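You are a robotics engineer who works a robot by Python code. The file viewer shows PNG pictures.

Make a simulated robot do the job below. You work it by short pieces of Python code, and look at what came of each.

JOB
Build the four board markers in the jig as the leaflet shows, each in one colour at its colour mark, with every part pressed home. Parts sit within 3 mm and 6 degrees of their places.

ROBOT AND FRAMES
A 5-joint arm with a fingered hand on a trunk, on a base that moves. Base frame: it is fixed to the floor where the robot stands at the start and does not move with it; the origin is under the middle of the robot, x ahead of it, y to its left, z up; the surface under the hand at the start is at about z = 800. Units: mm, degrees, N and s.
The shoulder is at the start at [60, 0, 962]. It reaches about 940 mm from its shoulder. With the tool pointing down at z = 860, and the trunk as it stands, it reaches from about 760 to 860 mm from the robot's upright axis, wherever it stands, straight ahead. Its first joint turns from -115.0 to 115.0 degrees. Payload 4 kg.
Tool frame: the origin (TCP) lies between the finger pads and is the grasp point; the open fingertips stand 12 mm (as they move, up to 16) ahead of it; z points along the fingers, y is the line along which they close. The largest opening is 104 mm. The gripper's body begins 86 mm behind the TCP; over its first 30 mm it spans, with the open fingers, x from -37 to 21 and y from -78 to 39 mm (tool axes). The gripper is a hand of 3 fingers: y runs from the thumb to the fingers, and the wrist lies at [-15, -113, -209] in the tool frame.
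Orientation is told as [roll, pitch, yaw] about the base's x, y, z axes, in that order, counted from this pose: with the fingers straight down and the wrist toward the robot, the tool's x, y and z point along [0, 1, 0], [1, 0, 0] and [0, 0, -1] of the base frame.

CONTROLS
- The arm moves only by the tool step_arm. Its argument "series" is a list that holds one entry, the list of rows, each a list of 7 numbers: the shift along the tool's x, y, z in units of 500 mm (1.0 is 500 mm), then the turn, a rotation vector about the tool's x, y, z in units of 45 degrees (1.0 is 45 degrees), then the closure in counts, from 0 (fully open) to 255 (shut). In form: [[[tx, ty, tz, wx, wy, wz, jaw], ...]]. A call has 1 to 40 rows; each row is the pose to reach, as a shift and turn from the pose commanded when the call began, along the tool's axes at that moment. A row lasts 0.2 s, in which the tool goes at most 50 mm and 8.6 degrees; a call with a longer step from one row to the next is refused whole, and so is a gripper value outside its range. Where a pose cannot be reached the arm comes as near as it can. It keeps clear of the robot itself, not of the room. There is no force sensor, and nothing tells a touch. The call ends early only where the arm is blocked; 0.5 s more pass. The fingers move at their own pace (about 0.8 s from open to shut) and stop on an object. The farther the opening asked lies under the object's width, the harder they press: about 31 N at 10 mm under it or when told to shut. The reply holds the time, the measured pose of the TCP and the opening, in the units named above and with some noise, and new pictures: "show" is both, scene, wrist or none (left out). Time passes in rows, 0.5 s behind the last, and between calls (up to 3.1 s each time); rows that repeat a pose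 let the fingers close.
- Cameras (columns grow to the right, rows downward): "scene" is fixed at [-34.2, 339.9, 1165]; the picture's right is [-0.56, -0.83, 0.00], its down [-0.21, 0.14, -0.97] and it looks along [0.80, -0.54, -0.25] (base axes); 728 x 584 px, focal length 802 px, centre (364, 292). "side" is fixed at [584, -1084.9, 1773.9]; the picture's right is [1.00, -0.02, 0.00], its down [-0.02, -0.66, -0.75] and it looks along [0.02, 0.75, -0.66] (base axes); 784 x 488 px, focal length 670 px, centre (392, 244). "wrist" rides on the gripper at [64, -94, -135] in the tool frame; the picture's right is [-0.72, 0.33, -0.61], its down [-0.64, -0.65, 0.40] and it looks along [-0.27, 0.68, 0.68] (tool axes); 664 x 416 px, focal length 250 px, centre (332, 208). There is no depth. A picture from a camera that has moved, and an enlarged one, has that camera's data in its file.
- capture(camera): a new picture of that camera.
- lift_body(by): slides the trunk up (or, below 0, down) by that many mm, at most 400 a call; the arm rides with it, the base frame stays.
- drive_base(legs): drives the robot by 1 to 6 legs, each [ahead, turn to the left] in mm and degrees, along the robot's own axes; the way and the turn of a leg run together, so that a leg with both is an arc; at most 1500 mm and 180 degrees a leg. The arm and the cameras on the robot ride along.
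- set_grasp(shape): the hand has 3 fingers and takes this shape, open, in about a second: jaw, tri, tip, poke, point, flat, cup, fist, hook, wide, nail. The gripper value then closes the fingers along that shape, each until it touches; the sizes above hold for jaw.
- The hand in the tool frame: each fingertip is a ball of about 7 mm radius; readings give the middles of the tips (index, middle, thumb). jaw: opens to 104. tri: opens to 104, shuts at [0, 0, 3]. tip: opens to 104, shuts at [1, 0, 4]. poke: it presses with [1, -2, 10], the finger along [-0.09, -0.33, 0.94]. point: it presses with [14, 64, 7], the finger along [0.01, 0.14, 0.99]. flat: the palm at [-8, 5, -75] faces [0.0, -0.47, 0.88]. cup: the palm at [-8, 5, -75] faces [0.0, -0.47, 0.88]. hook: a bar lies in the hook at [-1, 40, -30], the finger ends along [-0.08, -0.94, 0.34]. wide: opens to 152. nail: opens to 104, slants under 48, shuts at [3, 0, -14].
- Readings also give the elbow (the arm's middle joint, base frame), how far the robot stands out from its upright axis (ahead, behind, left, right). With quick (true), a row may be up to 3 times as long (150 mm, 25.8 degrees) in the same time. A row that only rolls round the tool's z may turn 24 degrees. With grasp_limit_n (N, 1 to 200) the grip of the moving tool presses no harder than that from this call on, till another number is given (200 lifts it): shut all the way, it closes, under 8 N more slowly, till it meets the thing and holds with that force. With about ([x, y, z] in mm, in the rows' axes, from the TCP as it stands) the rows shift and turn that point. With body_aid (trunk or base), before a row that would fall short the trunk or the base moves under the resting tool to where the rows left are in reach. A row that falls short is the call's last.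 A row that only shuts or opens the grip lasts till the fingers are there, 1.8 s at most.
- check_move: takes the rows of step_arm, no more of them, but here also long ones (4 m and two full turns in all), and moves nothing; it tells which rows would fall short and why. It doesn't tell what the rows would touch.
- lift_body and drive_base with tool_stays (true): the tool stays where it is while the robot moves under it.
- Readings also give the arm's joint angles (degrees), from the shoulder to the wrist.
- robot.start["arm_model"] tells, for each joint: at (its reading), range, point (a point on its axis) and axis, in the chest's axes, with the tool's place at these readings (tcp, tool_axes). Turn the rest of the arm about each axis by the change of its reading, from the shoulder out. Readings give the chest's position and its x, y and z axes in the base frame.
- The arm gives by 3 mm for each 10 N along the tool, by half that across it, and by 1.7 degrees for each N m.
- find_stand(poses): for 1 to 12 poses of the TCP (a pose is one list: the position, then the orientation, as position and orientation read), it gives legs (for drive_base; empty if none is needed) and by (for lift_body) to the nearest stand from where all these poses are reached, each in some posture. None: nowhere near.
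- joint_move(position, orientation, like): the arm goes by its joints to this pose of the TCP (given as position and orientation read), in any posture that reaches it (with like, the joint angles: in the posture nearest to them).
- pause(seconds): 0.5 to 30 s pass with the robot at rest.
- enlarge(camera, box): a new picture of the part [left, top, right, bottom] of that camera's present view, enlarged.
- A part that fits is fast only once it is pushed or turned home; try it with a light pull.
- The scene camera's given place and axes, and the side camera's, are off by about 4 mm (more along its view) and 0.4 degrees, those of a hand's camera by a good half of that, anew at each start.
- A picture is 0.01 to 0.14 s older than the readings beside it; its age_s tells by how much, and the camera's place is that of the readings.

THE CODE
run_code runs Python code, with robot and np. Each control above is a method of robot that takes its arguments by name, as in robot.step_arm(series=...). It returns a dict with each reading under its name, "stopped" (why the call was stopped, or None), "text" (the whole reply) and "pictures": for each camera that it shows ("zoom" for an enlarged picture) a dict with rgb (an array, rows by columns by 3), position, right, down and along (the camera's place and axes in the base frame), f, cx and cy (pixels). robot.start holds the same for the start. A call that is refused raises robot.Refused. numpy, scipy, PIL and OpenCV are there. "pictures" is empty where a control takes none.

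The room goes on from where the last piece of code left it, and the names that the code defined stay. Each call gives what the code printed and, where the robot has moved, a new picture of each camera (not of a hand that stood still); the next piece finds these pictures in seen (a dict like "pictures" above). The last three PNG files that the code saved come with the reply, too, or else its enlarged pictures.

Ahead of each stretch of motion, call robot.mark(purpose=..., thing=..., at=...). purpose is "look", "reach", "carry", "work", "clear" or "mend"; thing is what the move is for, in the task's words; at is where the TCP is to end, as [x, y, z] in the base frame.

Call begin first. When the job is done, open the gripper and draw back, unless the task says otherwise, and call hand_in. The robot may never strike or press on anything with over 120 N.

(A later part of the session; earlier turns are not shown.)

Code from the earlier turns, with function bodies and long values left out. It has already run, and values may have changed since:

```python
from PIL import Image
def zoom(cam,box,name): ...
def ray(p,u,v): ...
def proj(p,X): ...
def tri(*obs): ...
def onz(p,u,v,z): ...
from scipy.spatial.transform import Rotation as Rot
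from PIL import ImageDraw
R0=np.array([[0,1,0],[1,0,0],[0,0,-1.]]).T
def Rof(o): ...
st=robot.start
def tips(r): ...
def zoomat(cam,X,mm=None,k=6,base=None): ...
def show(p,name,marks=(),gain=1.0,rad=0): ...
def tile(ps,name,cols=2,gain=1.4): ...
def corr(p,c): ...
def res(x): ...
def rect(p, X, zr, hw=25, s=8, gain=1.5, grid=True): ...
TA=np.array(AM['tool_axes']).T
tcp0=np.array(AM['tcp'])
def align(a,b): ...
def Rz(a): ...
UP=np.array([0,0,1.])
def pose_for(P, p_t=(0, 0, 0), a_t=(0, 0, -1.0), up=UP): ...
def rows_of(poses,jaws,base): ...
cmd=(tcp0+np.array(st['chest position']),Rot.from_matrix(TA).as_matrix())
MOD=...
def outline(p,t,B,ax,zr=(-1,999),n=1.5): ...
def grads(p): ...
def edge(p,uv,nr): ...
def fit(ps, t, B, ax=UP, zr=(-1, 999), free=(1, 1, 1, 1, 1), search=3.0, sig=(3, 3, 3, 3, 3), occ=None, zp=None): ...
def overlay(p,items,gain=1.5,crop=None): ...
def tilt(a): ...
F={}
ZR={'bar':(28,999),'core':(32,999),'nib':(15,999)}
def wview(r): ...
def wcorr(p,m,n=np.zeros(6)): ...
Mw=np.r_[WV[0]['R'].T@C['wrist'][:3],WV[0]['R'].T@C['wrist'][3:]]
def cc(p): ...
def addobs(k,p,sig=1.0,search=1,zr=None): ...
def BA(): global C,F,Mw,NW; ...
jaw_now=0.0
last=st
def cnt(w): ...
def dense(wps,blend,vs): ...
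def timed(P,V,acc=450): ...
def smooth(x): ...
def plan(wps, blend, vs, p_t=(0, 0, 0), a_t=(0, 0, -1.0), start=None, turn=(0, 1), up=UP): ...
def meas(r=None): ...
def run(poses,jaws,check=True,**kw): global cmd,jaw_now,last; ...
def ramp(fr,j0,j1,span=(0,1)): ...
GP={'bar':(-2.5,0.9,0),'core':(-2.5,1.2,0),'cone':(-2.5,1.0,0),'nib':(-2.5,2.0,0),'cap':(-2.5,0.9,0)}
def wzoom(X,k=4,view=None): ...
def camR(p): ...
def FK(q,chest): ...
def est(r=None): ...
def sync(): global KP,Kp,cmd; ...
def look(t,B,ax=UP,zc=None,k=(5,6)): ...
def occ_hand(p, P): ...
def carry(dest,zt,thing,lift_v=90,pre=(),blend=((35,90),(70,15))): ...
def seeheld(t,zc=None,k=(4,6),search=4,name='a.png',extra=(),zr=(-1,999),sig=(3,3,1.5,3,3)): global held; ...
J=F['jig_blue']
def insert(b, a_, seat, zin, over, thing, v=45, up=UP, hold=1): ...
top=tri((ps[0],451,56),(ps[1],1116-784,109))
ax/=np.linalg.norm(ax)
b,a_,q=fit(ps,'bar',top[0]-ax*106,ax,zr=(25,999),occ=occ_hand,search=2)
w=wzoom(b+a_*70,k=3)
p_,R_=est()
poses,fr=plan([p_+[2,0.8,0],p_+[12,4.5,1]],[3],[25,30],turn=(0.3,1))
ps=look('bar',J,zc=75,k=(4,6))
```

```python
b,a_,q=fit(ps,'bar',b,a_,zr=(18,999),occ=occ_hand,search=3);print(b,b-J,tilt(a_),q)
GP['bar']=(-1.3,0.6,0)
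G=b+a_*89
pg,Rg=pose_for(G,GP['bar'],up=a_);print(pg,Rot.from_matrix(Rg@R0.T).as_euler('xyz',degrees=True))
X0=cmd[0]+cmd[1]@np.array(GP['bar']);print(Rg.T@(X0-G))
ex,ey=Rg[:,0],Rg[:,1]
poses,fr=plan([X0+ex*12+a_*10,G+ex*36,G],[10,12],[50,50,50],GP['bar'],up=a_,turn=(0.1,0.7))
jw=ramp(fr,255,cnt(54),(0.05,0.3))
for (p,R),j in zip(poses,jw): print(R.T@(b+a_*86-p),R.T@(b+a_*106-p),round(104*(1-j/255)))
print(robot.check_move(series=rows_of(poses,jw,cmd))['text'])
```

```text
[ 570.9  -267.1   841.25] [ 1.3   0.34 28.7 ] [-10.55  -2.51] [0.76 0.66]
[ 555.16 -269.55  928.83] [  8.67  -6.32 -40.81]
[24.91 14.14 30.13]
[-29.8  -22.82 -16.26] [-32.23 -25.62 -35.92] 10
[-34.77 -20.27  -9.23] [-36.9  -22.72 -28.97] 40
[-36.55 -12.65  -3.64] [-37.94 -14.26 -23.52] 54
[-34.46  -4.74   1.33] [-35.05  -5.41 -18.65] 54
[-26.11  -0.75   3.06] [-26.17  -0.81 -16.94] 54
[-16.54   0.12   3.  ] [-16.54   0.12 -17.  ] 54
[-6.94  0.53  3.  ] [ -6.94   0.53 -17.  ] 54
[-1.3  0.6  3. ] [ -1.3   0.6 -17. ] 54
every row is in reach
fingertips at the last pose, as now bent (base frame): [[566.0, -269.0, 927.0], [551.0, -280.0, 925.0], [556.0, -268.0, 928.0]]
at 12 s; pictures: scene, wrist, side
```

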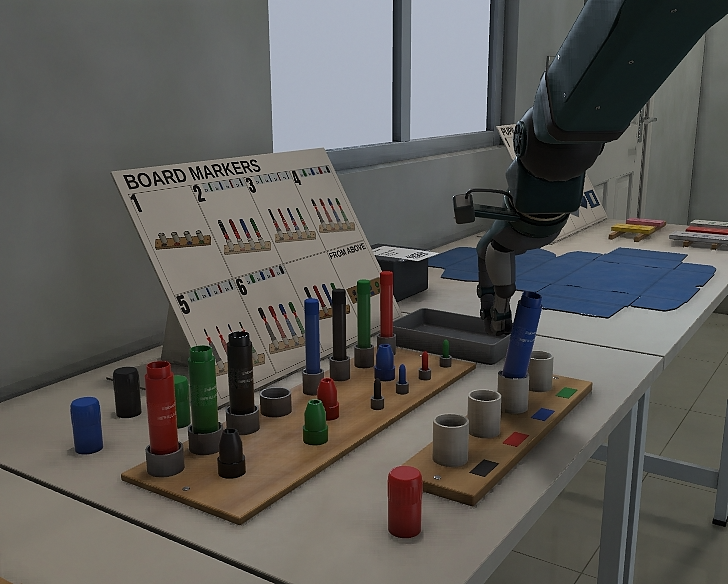

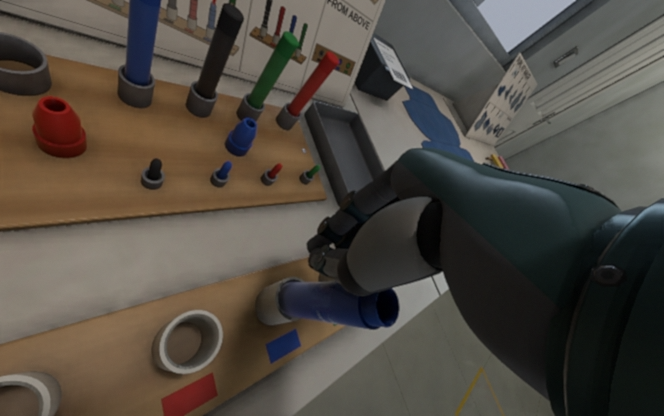

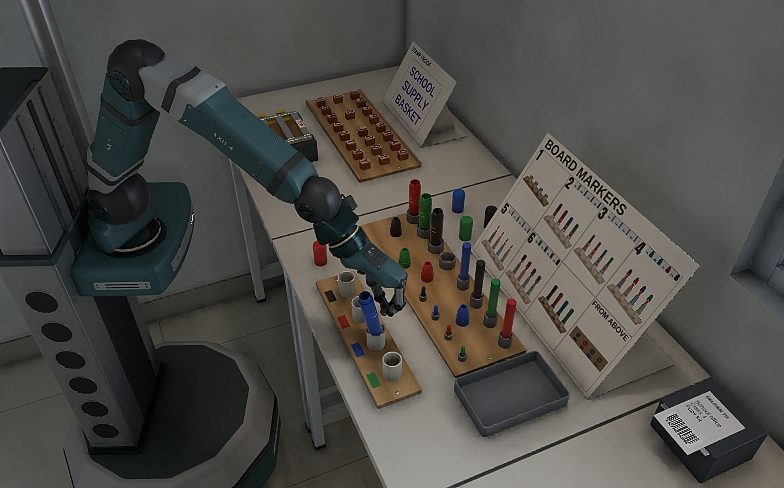

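```python
robot.mark(purpose='mend',thing='blue barrel',at=[float(v) for v in poses[-1][0]])
run(poses,jw,check=False);sync()
ps=look('bar',b,a_,zc=70,k=(4,6));b,a_,q=fit(ps,'bar',b,a_,zr=(18,999),occ=occ_hand,search=2);print(b,b-J,tilt(a_),q)
p_,R_=est();print('in tool',R_.T@(b+a_*86-p_),tilt(-R_.T@a_))
w=wzoom(p_,k=4);w['view']=wview(last)
def ovt(p,items):
    im=Image.fromarray(overlay(p,items));d=ImageDraw.Draw(im);pp,RR=est()
    for tp in last['fingertips']:
        X=pp+RR@np.array(tp);u,v=proj(p,X);rr=7*p['f']/((X-p['position'])@p['along']);d.ellipse([u-rr,v-rr,u+rr,v+rr],outline=(0,255,255))
    return np.array(im)
tile([ovt(p,[('bar',b,a_)]) for p in ps+[cc(w)]],'a.png',2,1)
```

```text
t=14.3 rows=8 pos=[ 555.1 -269.4  928.8] err=[-0.06  0.15 -0.03] rot=[-0.15 -0.37  0.02] w=51.9 tips=[[5.0, 33.7, 4.4], [-11.3, 33.3, 4.0], [0.3, -35.1, 2.3]] chest=[0.2, -0.1, 961.0] stopped=None
sync [ 0.12  0.21 -0.25 -0.17 -0.31  0.05] -> [ 0.06  0.08 -0.12 -0.04 -0.08  0.01]
[ 571.03 -267.36  841.1 ] [ 1.43  0.08 28.55] [-10.44  -2.29] [0.86 0.64]
in tool [-1.28  0.82  2.9 ] [-0.32 -0.29]
at 14 s; pictures: scene, wrist, side, a.png
```

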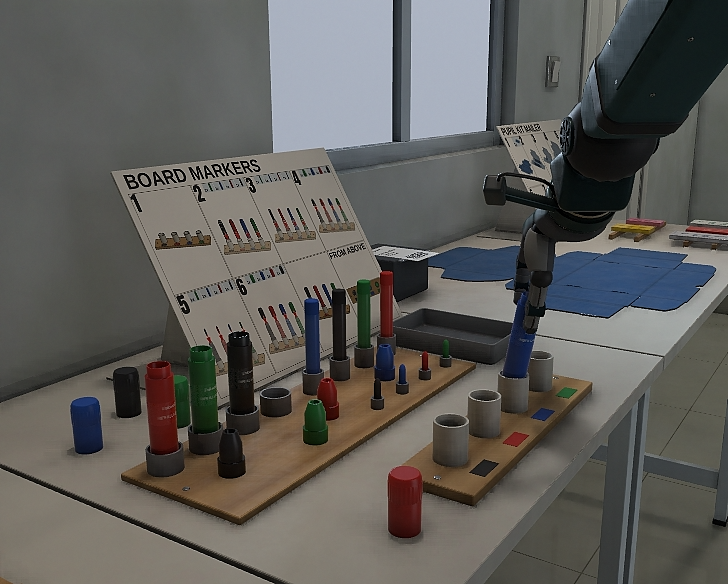

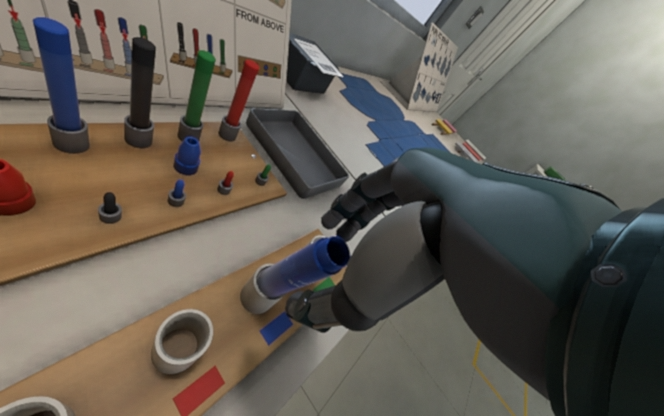

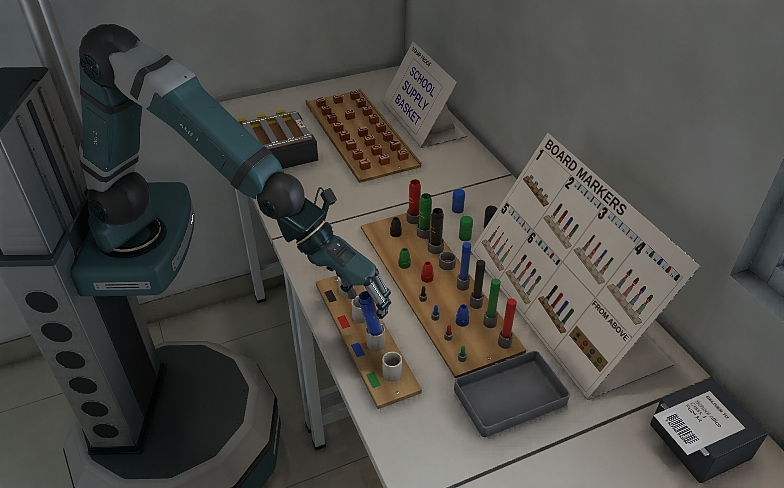

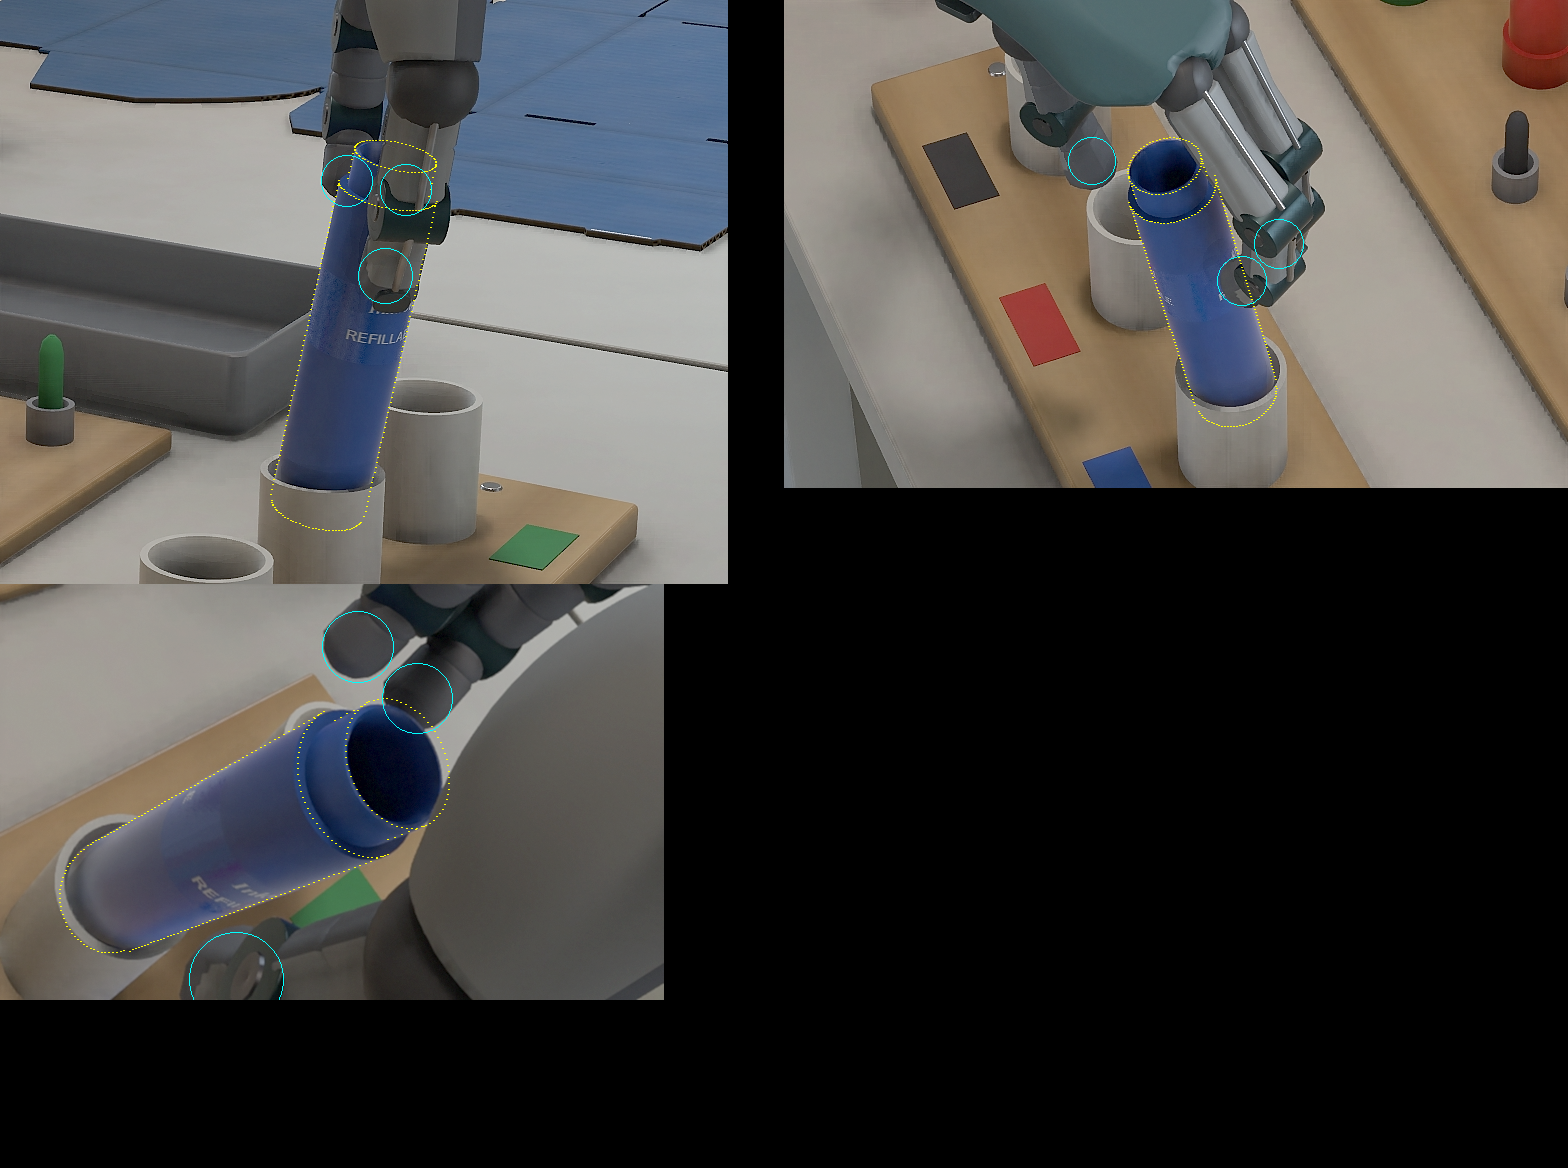

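```python
robot.mark(purpose='mend',thing='blue barrel',at=[float(v) for v in cmd[0]])
run([cmd],cnt(18),grasp_limit_n=14)
ps=look('bar',b,a_,zc=70,k=(4,6));b,a_,q=fit(ps,'bar',b,a_,zr=(18,999),occ=occ_hand,search=2);print(b,b-J,tilt(a_),q)
p_,R_=est();print('in tool',R_.T@(b+a_*86-p_),tilt(-R_.T@a_))
w=wzoom(p_,k=4);w['view']=wview(last)
tile([ovt(p,[('bar',b,a_)]) for p in ps+[cc(w)]],'a.png',2,1)
```

```text
t=15.8 rows=1 pos=[ 555.1 -269.5  928.7] err=[-0.12 -0.02 -0.01] rot=[-0.11 -0.28  0.01] w=21.1 tips=[[6.1, 16.1, 4.0], [-10.7, 16.4, 3.5], [0.1, -18.3, 1.9]] chest=[0.2, -0.1, 961.0] stopped=None
[ 570.86 -266.97  841.25] [ 1.26  0.47 28.7 ] [-10.38  -3.05] [0.86 0.85]
in tool [-1.47  0.76  3.1 ] [ 0.22 -0.87]
at 16 s; pictures: scene, wrist, side, a.png
```

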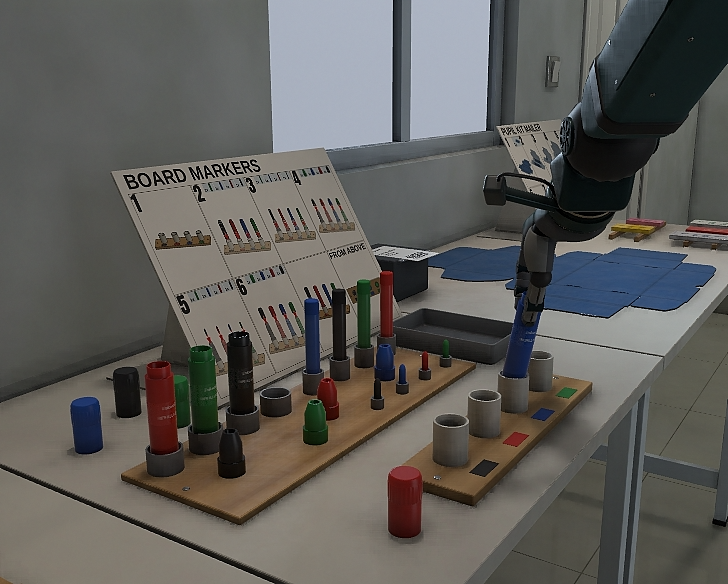

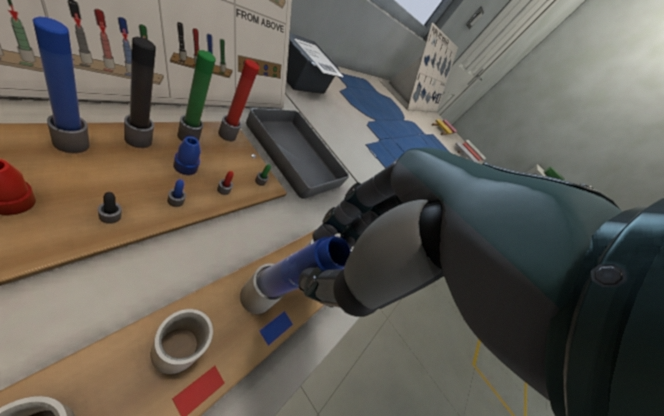

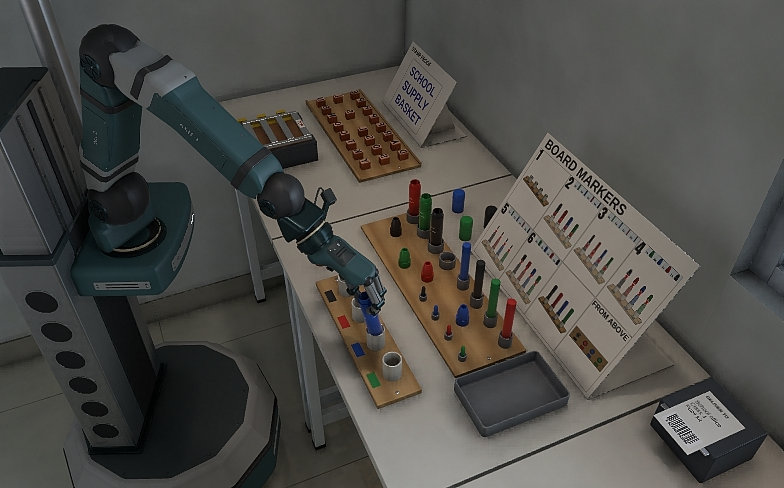

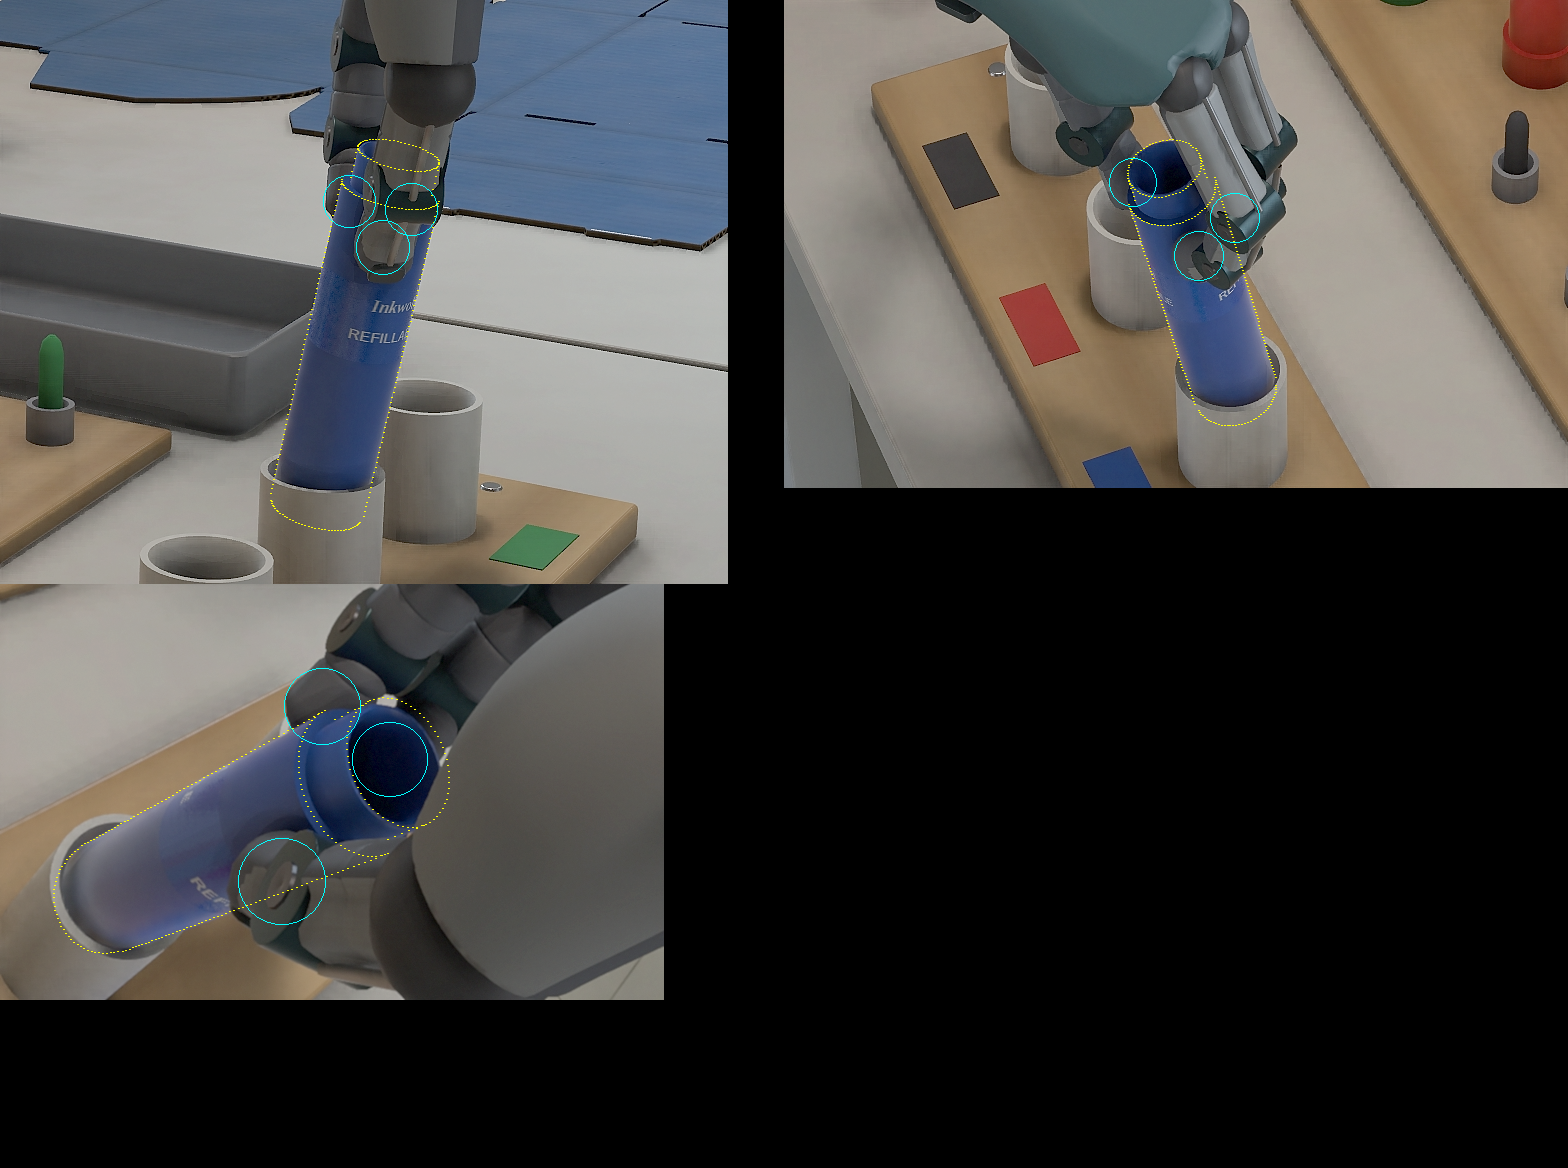

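```python
pc,Rc=cmd;p_t=Rc.T@(b-pc);a_t=Rc.T@a_;a0=Rc.T@UP
poses=[]
for s in smooth(np.linspace(0,1,7)[1:]):
    poses.append(pose_for(b+s*(np.array([J[0],J[1],b[2]+0.5])-b),p_t,a0+(a_t-a0)*s))
robot.mark(purpose='mend',thing='blue barrel',at=[float(v) for v in poses[-1][0]])
held=(R_.T@(b-p_),R_.T@a_)
run(poses,jaw_now)
b,a_,ps=seeheld('bar',zc=60,zr=(16,999),extra=[('jig',J,UP)]);print('off',b-J)
```

```text
t=17.4 rows=6 pos=[ 571.5 -266.   930.8] err=[ 2.14 -0.7   0.19] rot=[0.15 0.1  0.03] w=20.0 tips=[[6.1, 16.1, 4.0], [-10.7, 16.4, 3.5], [0.2, -18.2, 2.6]] chest=[0.1, -0.1, 961.0] stopped=None
held foot [ 569.53 -268.1   841.02] tilt [0.17 0.08] q [0.85 0.67] moved in hand [-0.8  -0.79 -0.29] [-0.2   0.28]
in tool [-2.21 -0.87 89.39] [ 0.07 -0.56] at grip [-2.33 -0.02  3.  ]
off [-0.06 -0.66 28.46]
at 17 s; pictures: scene, wrist, side, a.png
```

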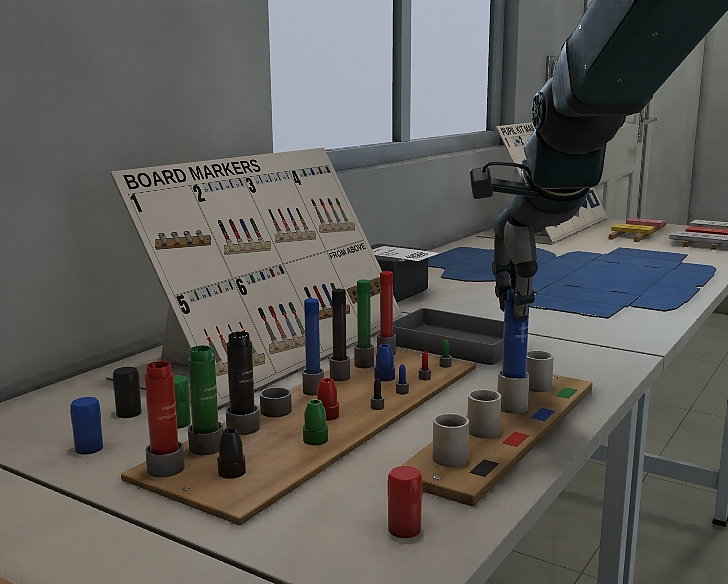

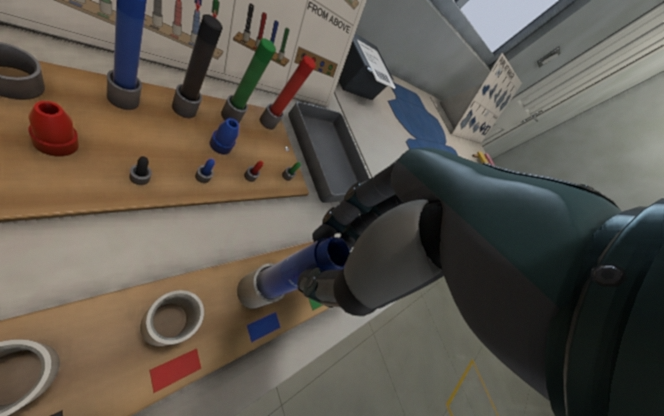

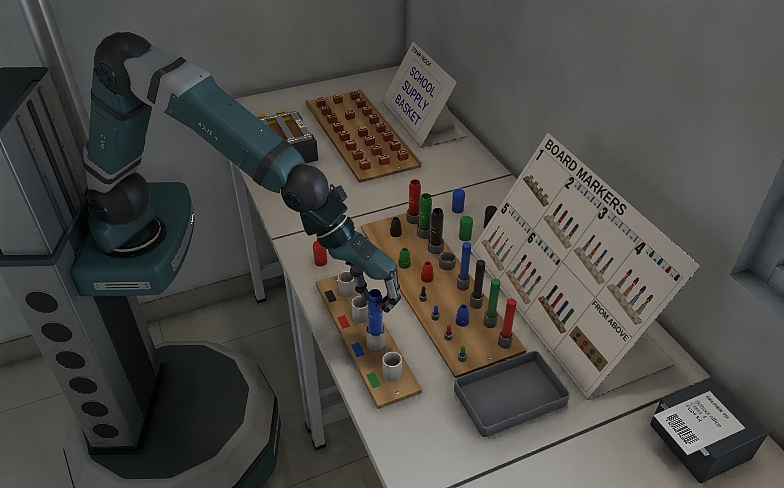

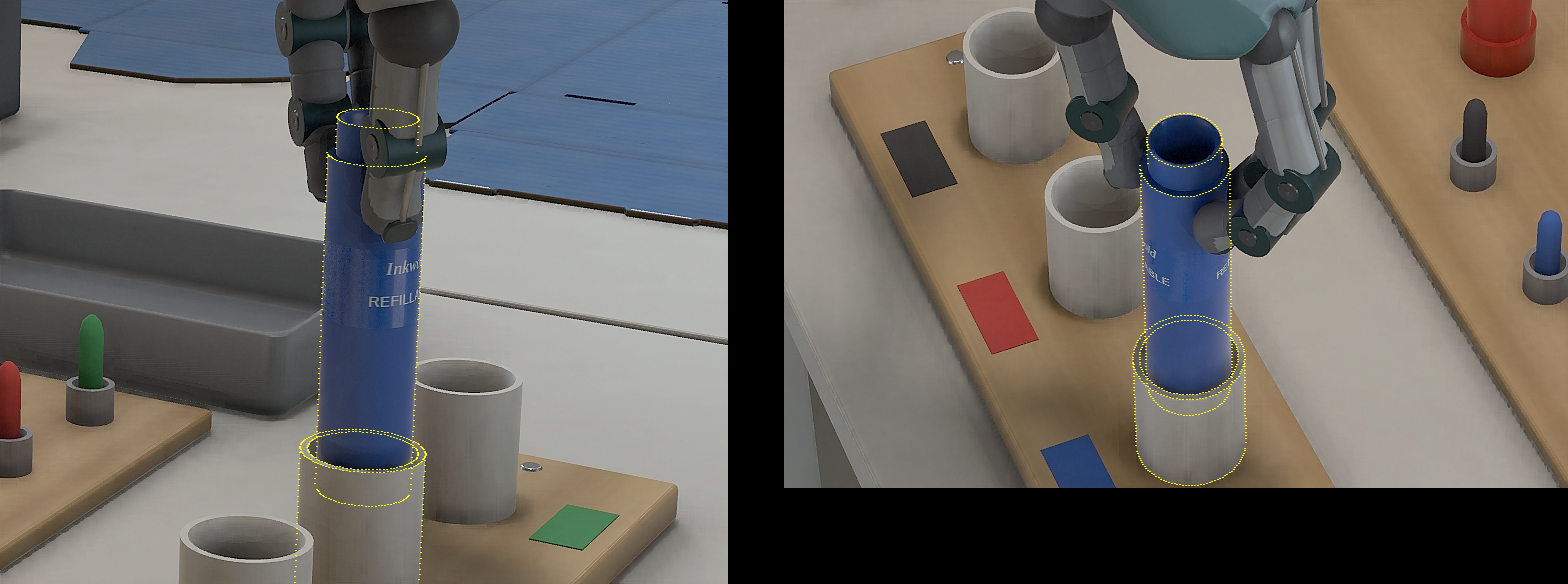

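```python
def insert(b,a_,seat,zin,over,thing,v=45,up=UP,hold=1,purpose='work',**kw):
    pc,Rc=cmd;p_t=Rc.T@(b-pc);a_t=Rc.T@a_;seat=np.array(seat,float);up=np.array(up,float)
    w1=seat+up*zin;w2=seat-up*over;l1=np.linalg.norm(w1-b);tot=l1+zin+over
    poses,fr=plan([w1,w2],[1.5],[22,v],p_t,a_t,turn=(0,l1/tot),up=up)
    robot.mark(purpose=purpose,thing=thing,at=[float(x) for x in poses[-1][0]])
    return run(poses+[poses[-1]]*(hold-1),jaw_now,**kw)
insert(b,a_,J,24,3,'blue barrel',v=35)
b,a_,ps=seeheld('bar',zc=60,zr=(45,999),extra=[('jig',J,UP)],sig=(3,3,3,3,3));print('off',b-J)
```

```text
t=19.1 rows=6 pos=[ 569.1 -266.1  901.1] err=[-0.07 -1.34  1.95] rot=[0.11 0.13 0.2 ] w=20.1 tips=[[6.1, 16.1, 4.0], [-10.7, 16.4, 3.5], [0.2, -18.2, 2.6]] chest=[0.1, -0.1, 961.1] stopped=None
held foot [ 569.43 -268.19  811.54] tilt [0.14 0.73] q [0.75 0.71] moved in hand [ 1.12 -0.24  0.28] [0.1  0.67]
in tool [-1.89  0.23 89.12] [-0.56 -0.33] at grip [-1.04  0.73  3.01]
off [-0.17 -0.75 -1.02]
at 19 s; pictures: scene, wrist, side, a.png
```

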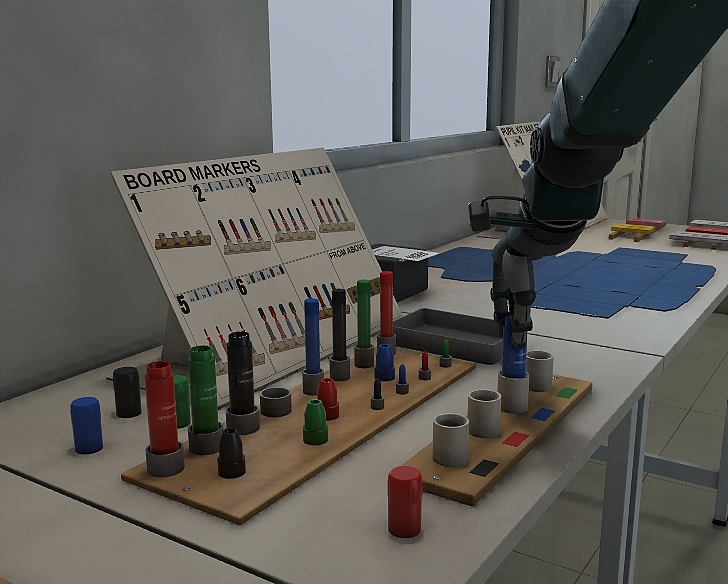

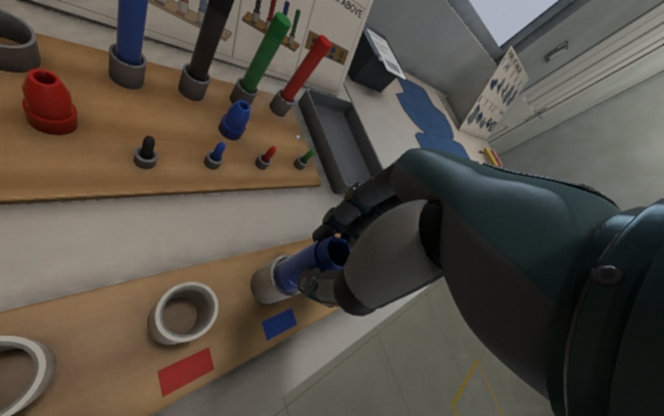

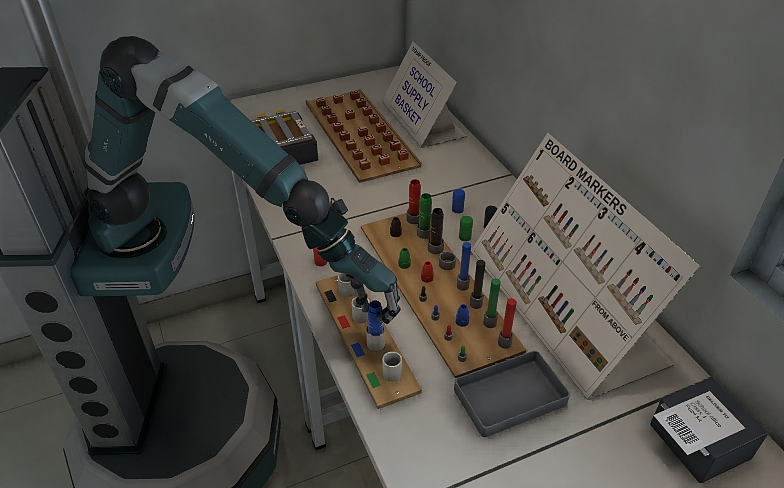

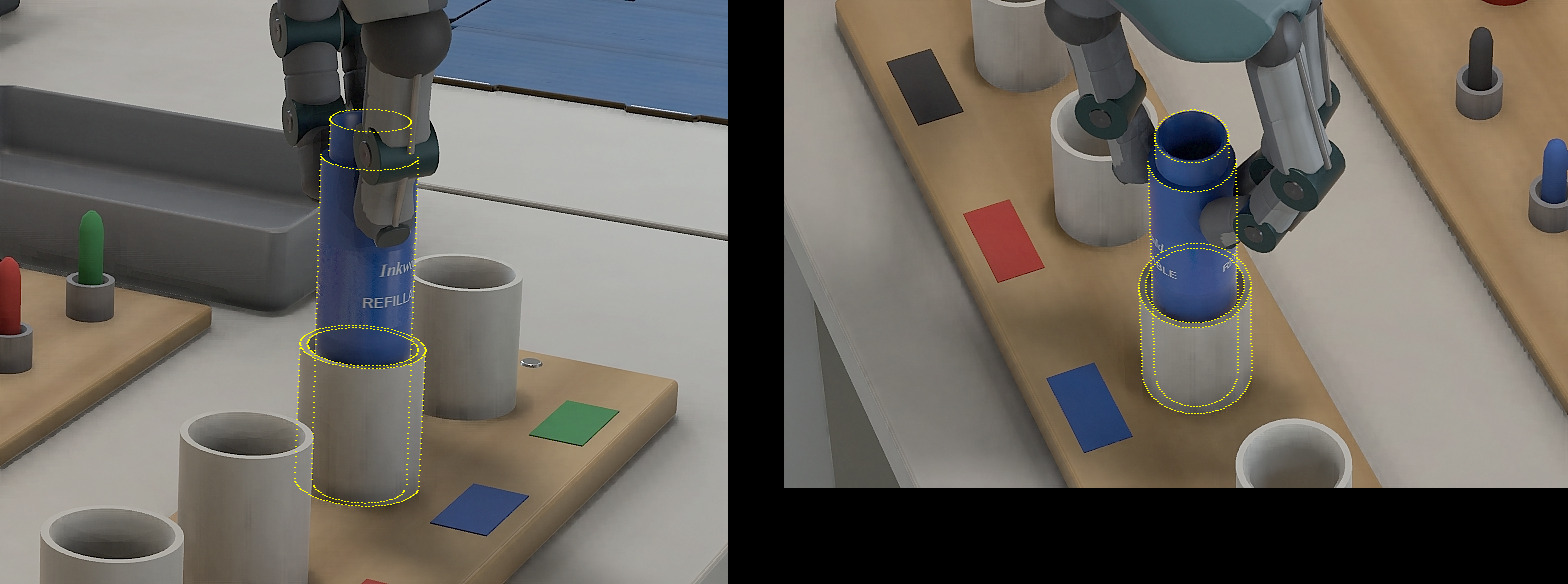

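```python
def shift(ds,thing,purpose='work',jaw=None,**kw):
    poses=[(cmd[0]+(np.array(d,float) if np.ndim(d) else np.array([0,0,d])),cmd[1]) for d in ds]
    robot.mark(purpose=purpose,thing=thing,at=[float(x) for x in poses[-1][0]])
    return run(poses,jaw_now if jaw is None else jaw,**kw)
shift([-2,-3.5,-3.5,0,3,4.5],'blue barrel')
b,a_,ps=seeheld('bar',zc=60,zr=(45,999),extra=[('jig',J,UP)],sig=(3,3,3,3,3));print('off',b-J)
```

```text
t=20.7 rows=6 pos=[ 569.1 -265.7  904.4] err=[-0.07 -0.94  0.75] rot=[0.11 0.13 0.2 ] w=18.7 tips=[[6.1, 16.1, 4.0], [-10.7, 15.5, 4.3], [0.2, -18.2, 2.6]] chest=[0.2, -0.1, 961.0] stopped=None
held foot [ 569.89 -268.03  815.31] tilt [-1.07  0.71] q [0.71 0.62] moved in hand [ 0.74 -0.22  0.3 ] [-1.21 -0.02]
in tool [-1.72  0.99 88.82] [0.03 0.72] at grip [-1.77 -0.09  3.01]
off [ 0.29 -0.59  2.76]
at 21 s; pictures: scene, wrist, side, a.png
```

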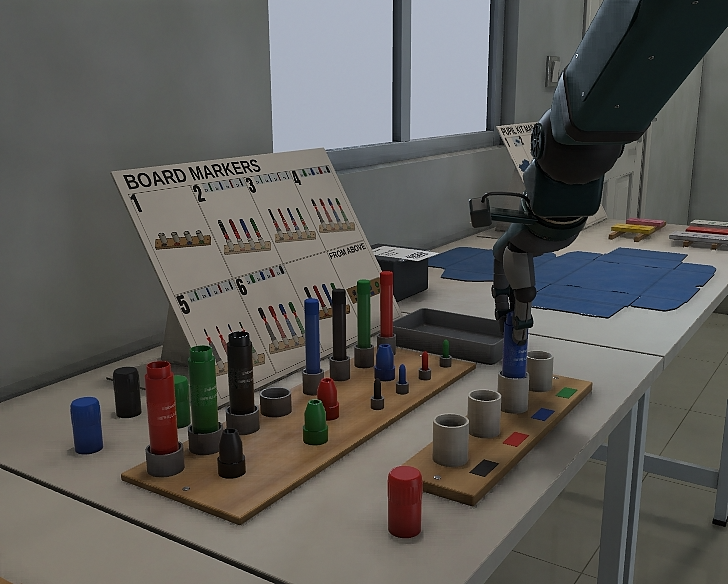

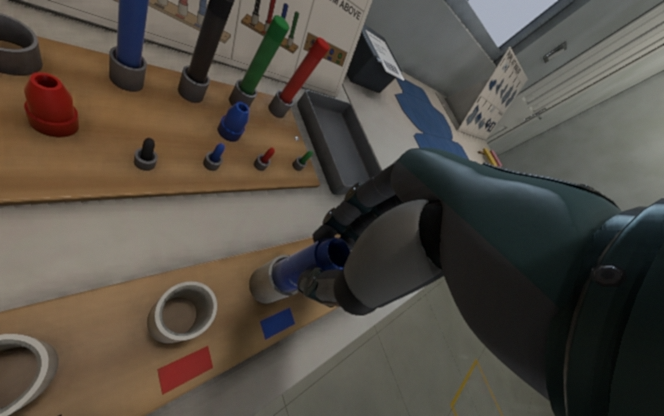

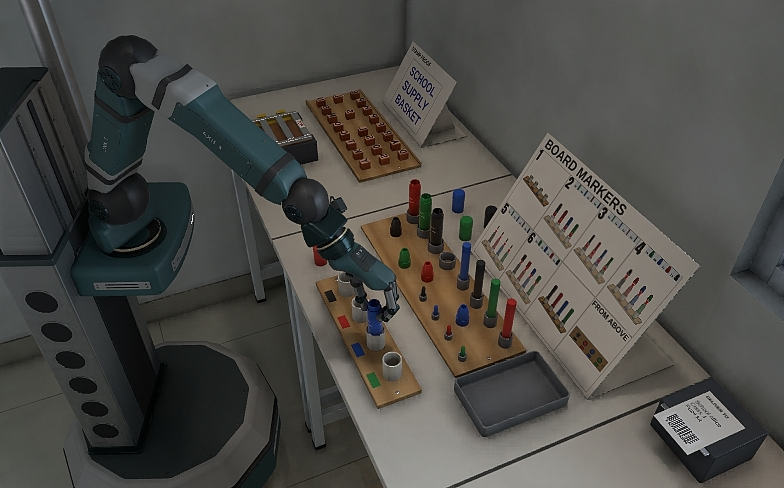

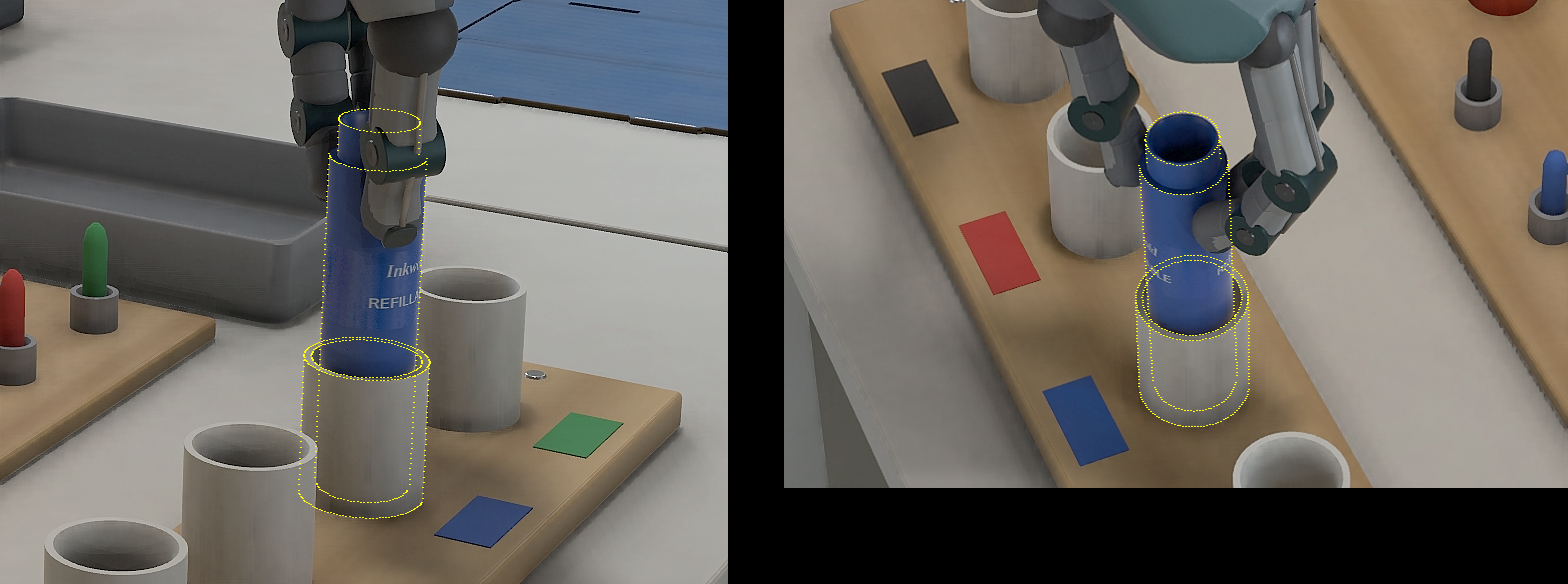

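```python
def leave(dest,zt,w_open,w_next,thing_old,thing_new,gp,pre=(),blend=((25,70),(60,20)),nopen=2):
    # let go, rise, travel and come down over the next part in one flow
    start=(cmd[0]+[0,0,pre[-1]],cmd[1]) if len(pre) else cmd
    head=[(cmd[0]+[0,0,d],cmd[1]) for d in pre];jw=[jaw_now]*len(pre)
    head+=[start];jw+=[cnt(w_open)]
    robot.mark(purpose='clear',thing=thing_old,at=[float(v) for v in start[0]])
    run(head,jw)
    X0=cmd[0]+cmd[1]@np.array(gp);dest=np.array(dest,float)
    poses,fr=plan([[X0[0],X0[1],zt],[dest[0],dest[1],zt],dest],blend,[130,240,120],gp,turn=(0.15,0.8))
    robot.mark(purpose='reach',thing=thing_new,at=[float(v) for v in poses[-1][0]])
    r=run(poses,ramp(fr,jaw_now,cnt(w_next),(0.3,0.6)));sync();return r
MT=[]
def mount_sample():
    p=robot.capture(camera='wrist')['pictures']['wrist'];pp,RR=est();MT.append((RR.T@(p['position']-pp),RR.T@camR(p)));return p
def wcam(q):
    # wrist picture with the camera placed by the tool's pose and the mean mount
    pp,RR=est();m=np.mean([x[0] for x in MT],0)+Mw[:3];Rm=Rot.from_rotvec(np.radians(Mw[3:])).as_matrix()@Rot.from_matrix(np.array([x[1] for x in MT])).mean().as_matrix()
    o=dict(q);o['position']=pp+RR@m;Rc=RR@Rm;o['right'],o['down'],o['along']=Rc.T;return o
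MT.append((TA.T@(st['pictures']['wrist']['position']-tcp0-st['chest position']),TA.T@camR(st['pictures']['wrist'])))
mount_sample()
def wrist_off(k,B=None,zr=None,zc=0.75,kk=4):
    t=k.split('_')[0];B=F[k] if B is None else B;base=mount_sample();q=wcam(zoomat('wrist',B+[0,0,MOD[t]['L']*zc],k=kk,base=base))
    b,a_,g=fit([q],t,B,zr=zr or ZR.get(t,(-1,999)),free=(1,1,0,0,0),search=2.5,occ=occ_hand);pp,RR=est()
    print('wrist sees',k,'off',b-B,g,'in tool',RR.T@(np.array([b[0],b[1],pp[2]])-pp),'mount',np.mean([x[0] for x in MT],0),MT[-1][0]);return b,ovt(q,[(t,b,a_)])
X=F['bar_black'].copy();X[2]=928
leave(X,960,46,46,'blue barrel','black barrel',GP['bar'],pre=(-4.5,))
bw,im=wrist_off('bar_black')
ps=look('bar',J,zc=65,k=(4,6));b,a_,q=fit(ps,'bar',J,zr=(45,999));print('blue barrel',b-J,tilt(a_),q)
tile([im]+[ovt(p,[('bar',F['bar_black'],UP)]) for p in look('bar',F['bar_black'],zc=110,k=(6,6))],'a.png',2,1)
```

```text
t=22.1 rows=2 pos=[ 568.9 -264.3  899.8] err=[-0.27  0.46  0.65] rot=[0.16 0.22 0.2 ] w=44.7 tips=[[6.8, 30.1, 3.9], [-10.7, 29.1, 4.0], [-1.0, -30.8, 2.7]] chest=[0.1, -0.1, 961.0] stopped=None
t=24.8 rows=12 pos=[699.1   0.8 927.1] err=[ 0.57 -0.05 -0.9 ] rot=[-0.1   0.1   0.08] w=44.8 tips=[[6.8, 30.1, 3.9], [-10.7, 29.1, 4.0], [-1.0, -30.8, 2.7]] chest=[0.0, -0.1, 961.0] stopped=None
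sync [ 1.2  -0.21 -0.06 -0.08  0.1   0.08] -> [ 0.56 -0.13 -0.07 -0.01  0.02 -0.03]
wrist sees bar_black off [-0.67 -0.11 -0.  ] [0.66] in tool [-1.24 -1.27  0.  ] mount [  64.31  -94.96 -136.3 ] [  63.39  -94.82 -137.08]
blue barrel [-0.15 -0.49 -1.17] [ 0.07 -0.02] [0.68 0.69]
at 25 s; pictures: scene, wrist, side, a.png
```

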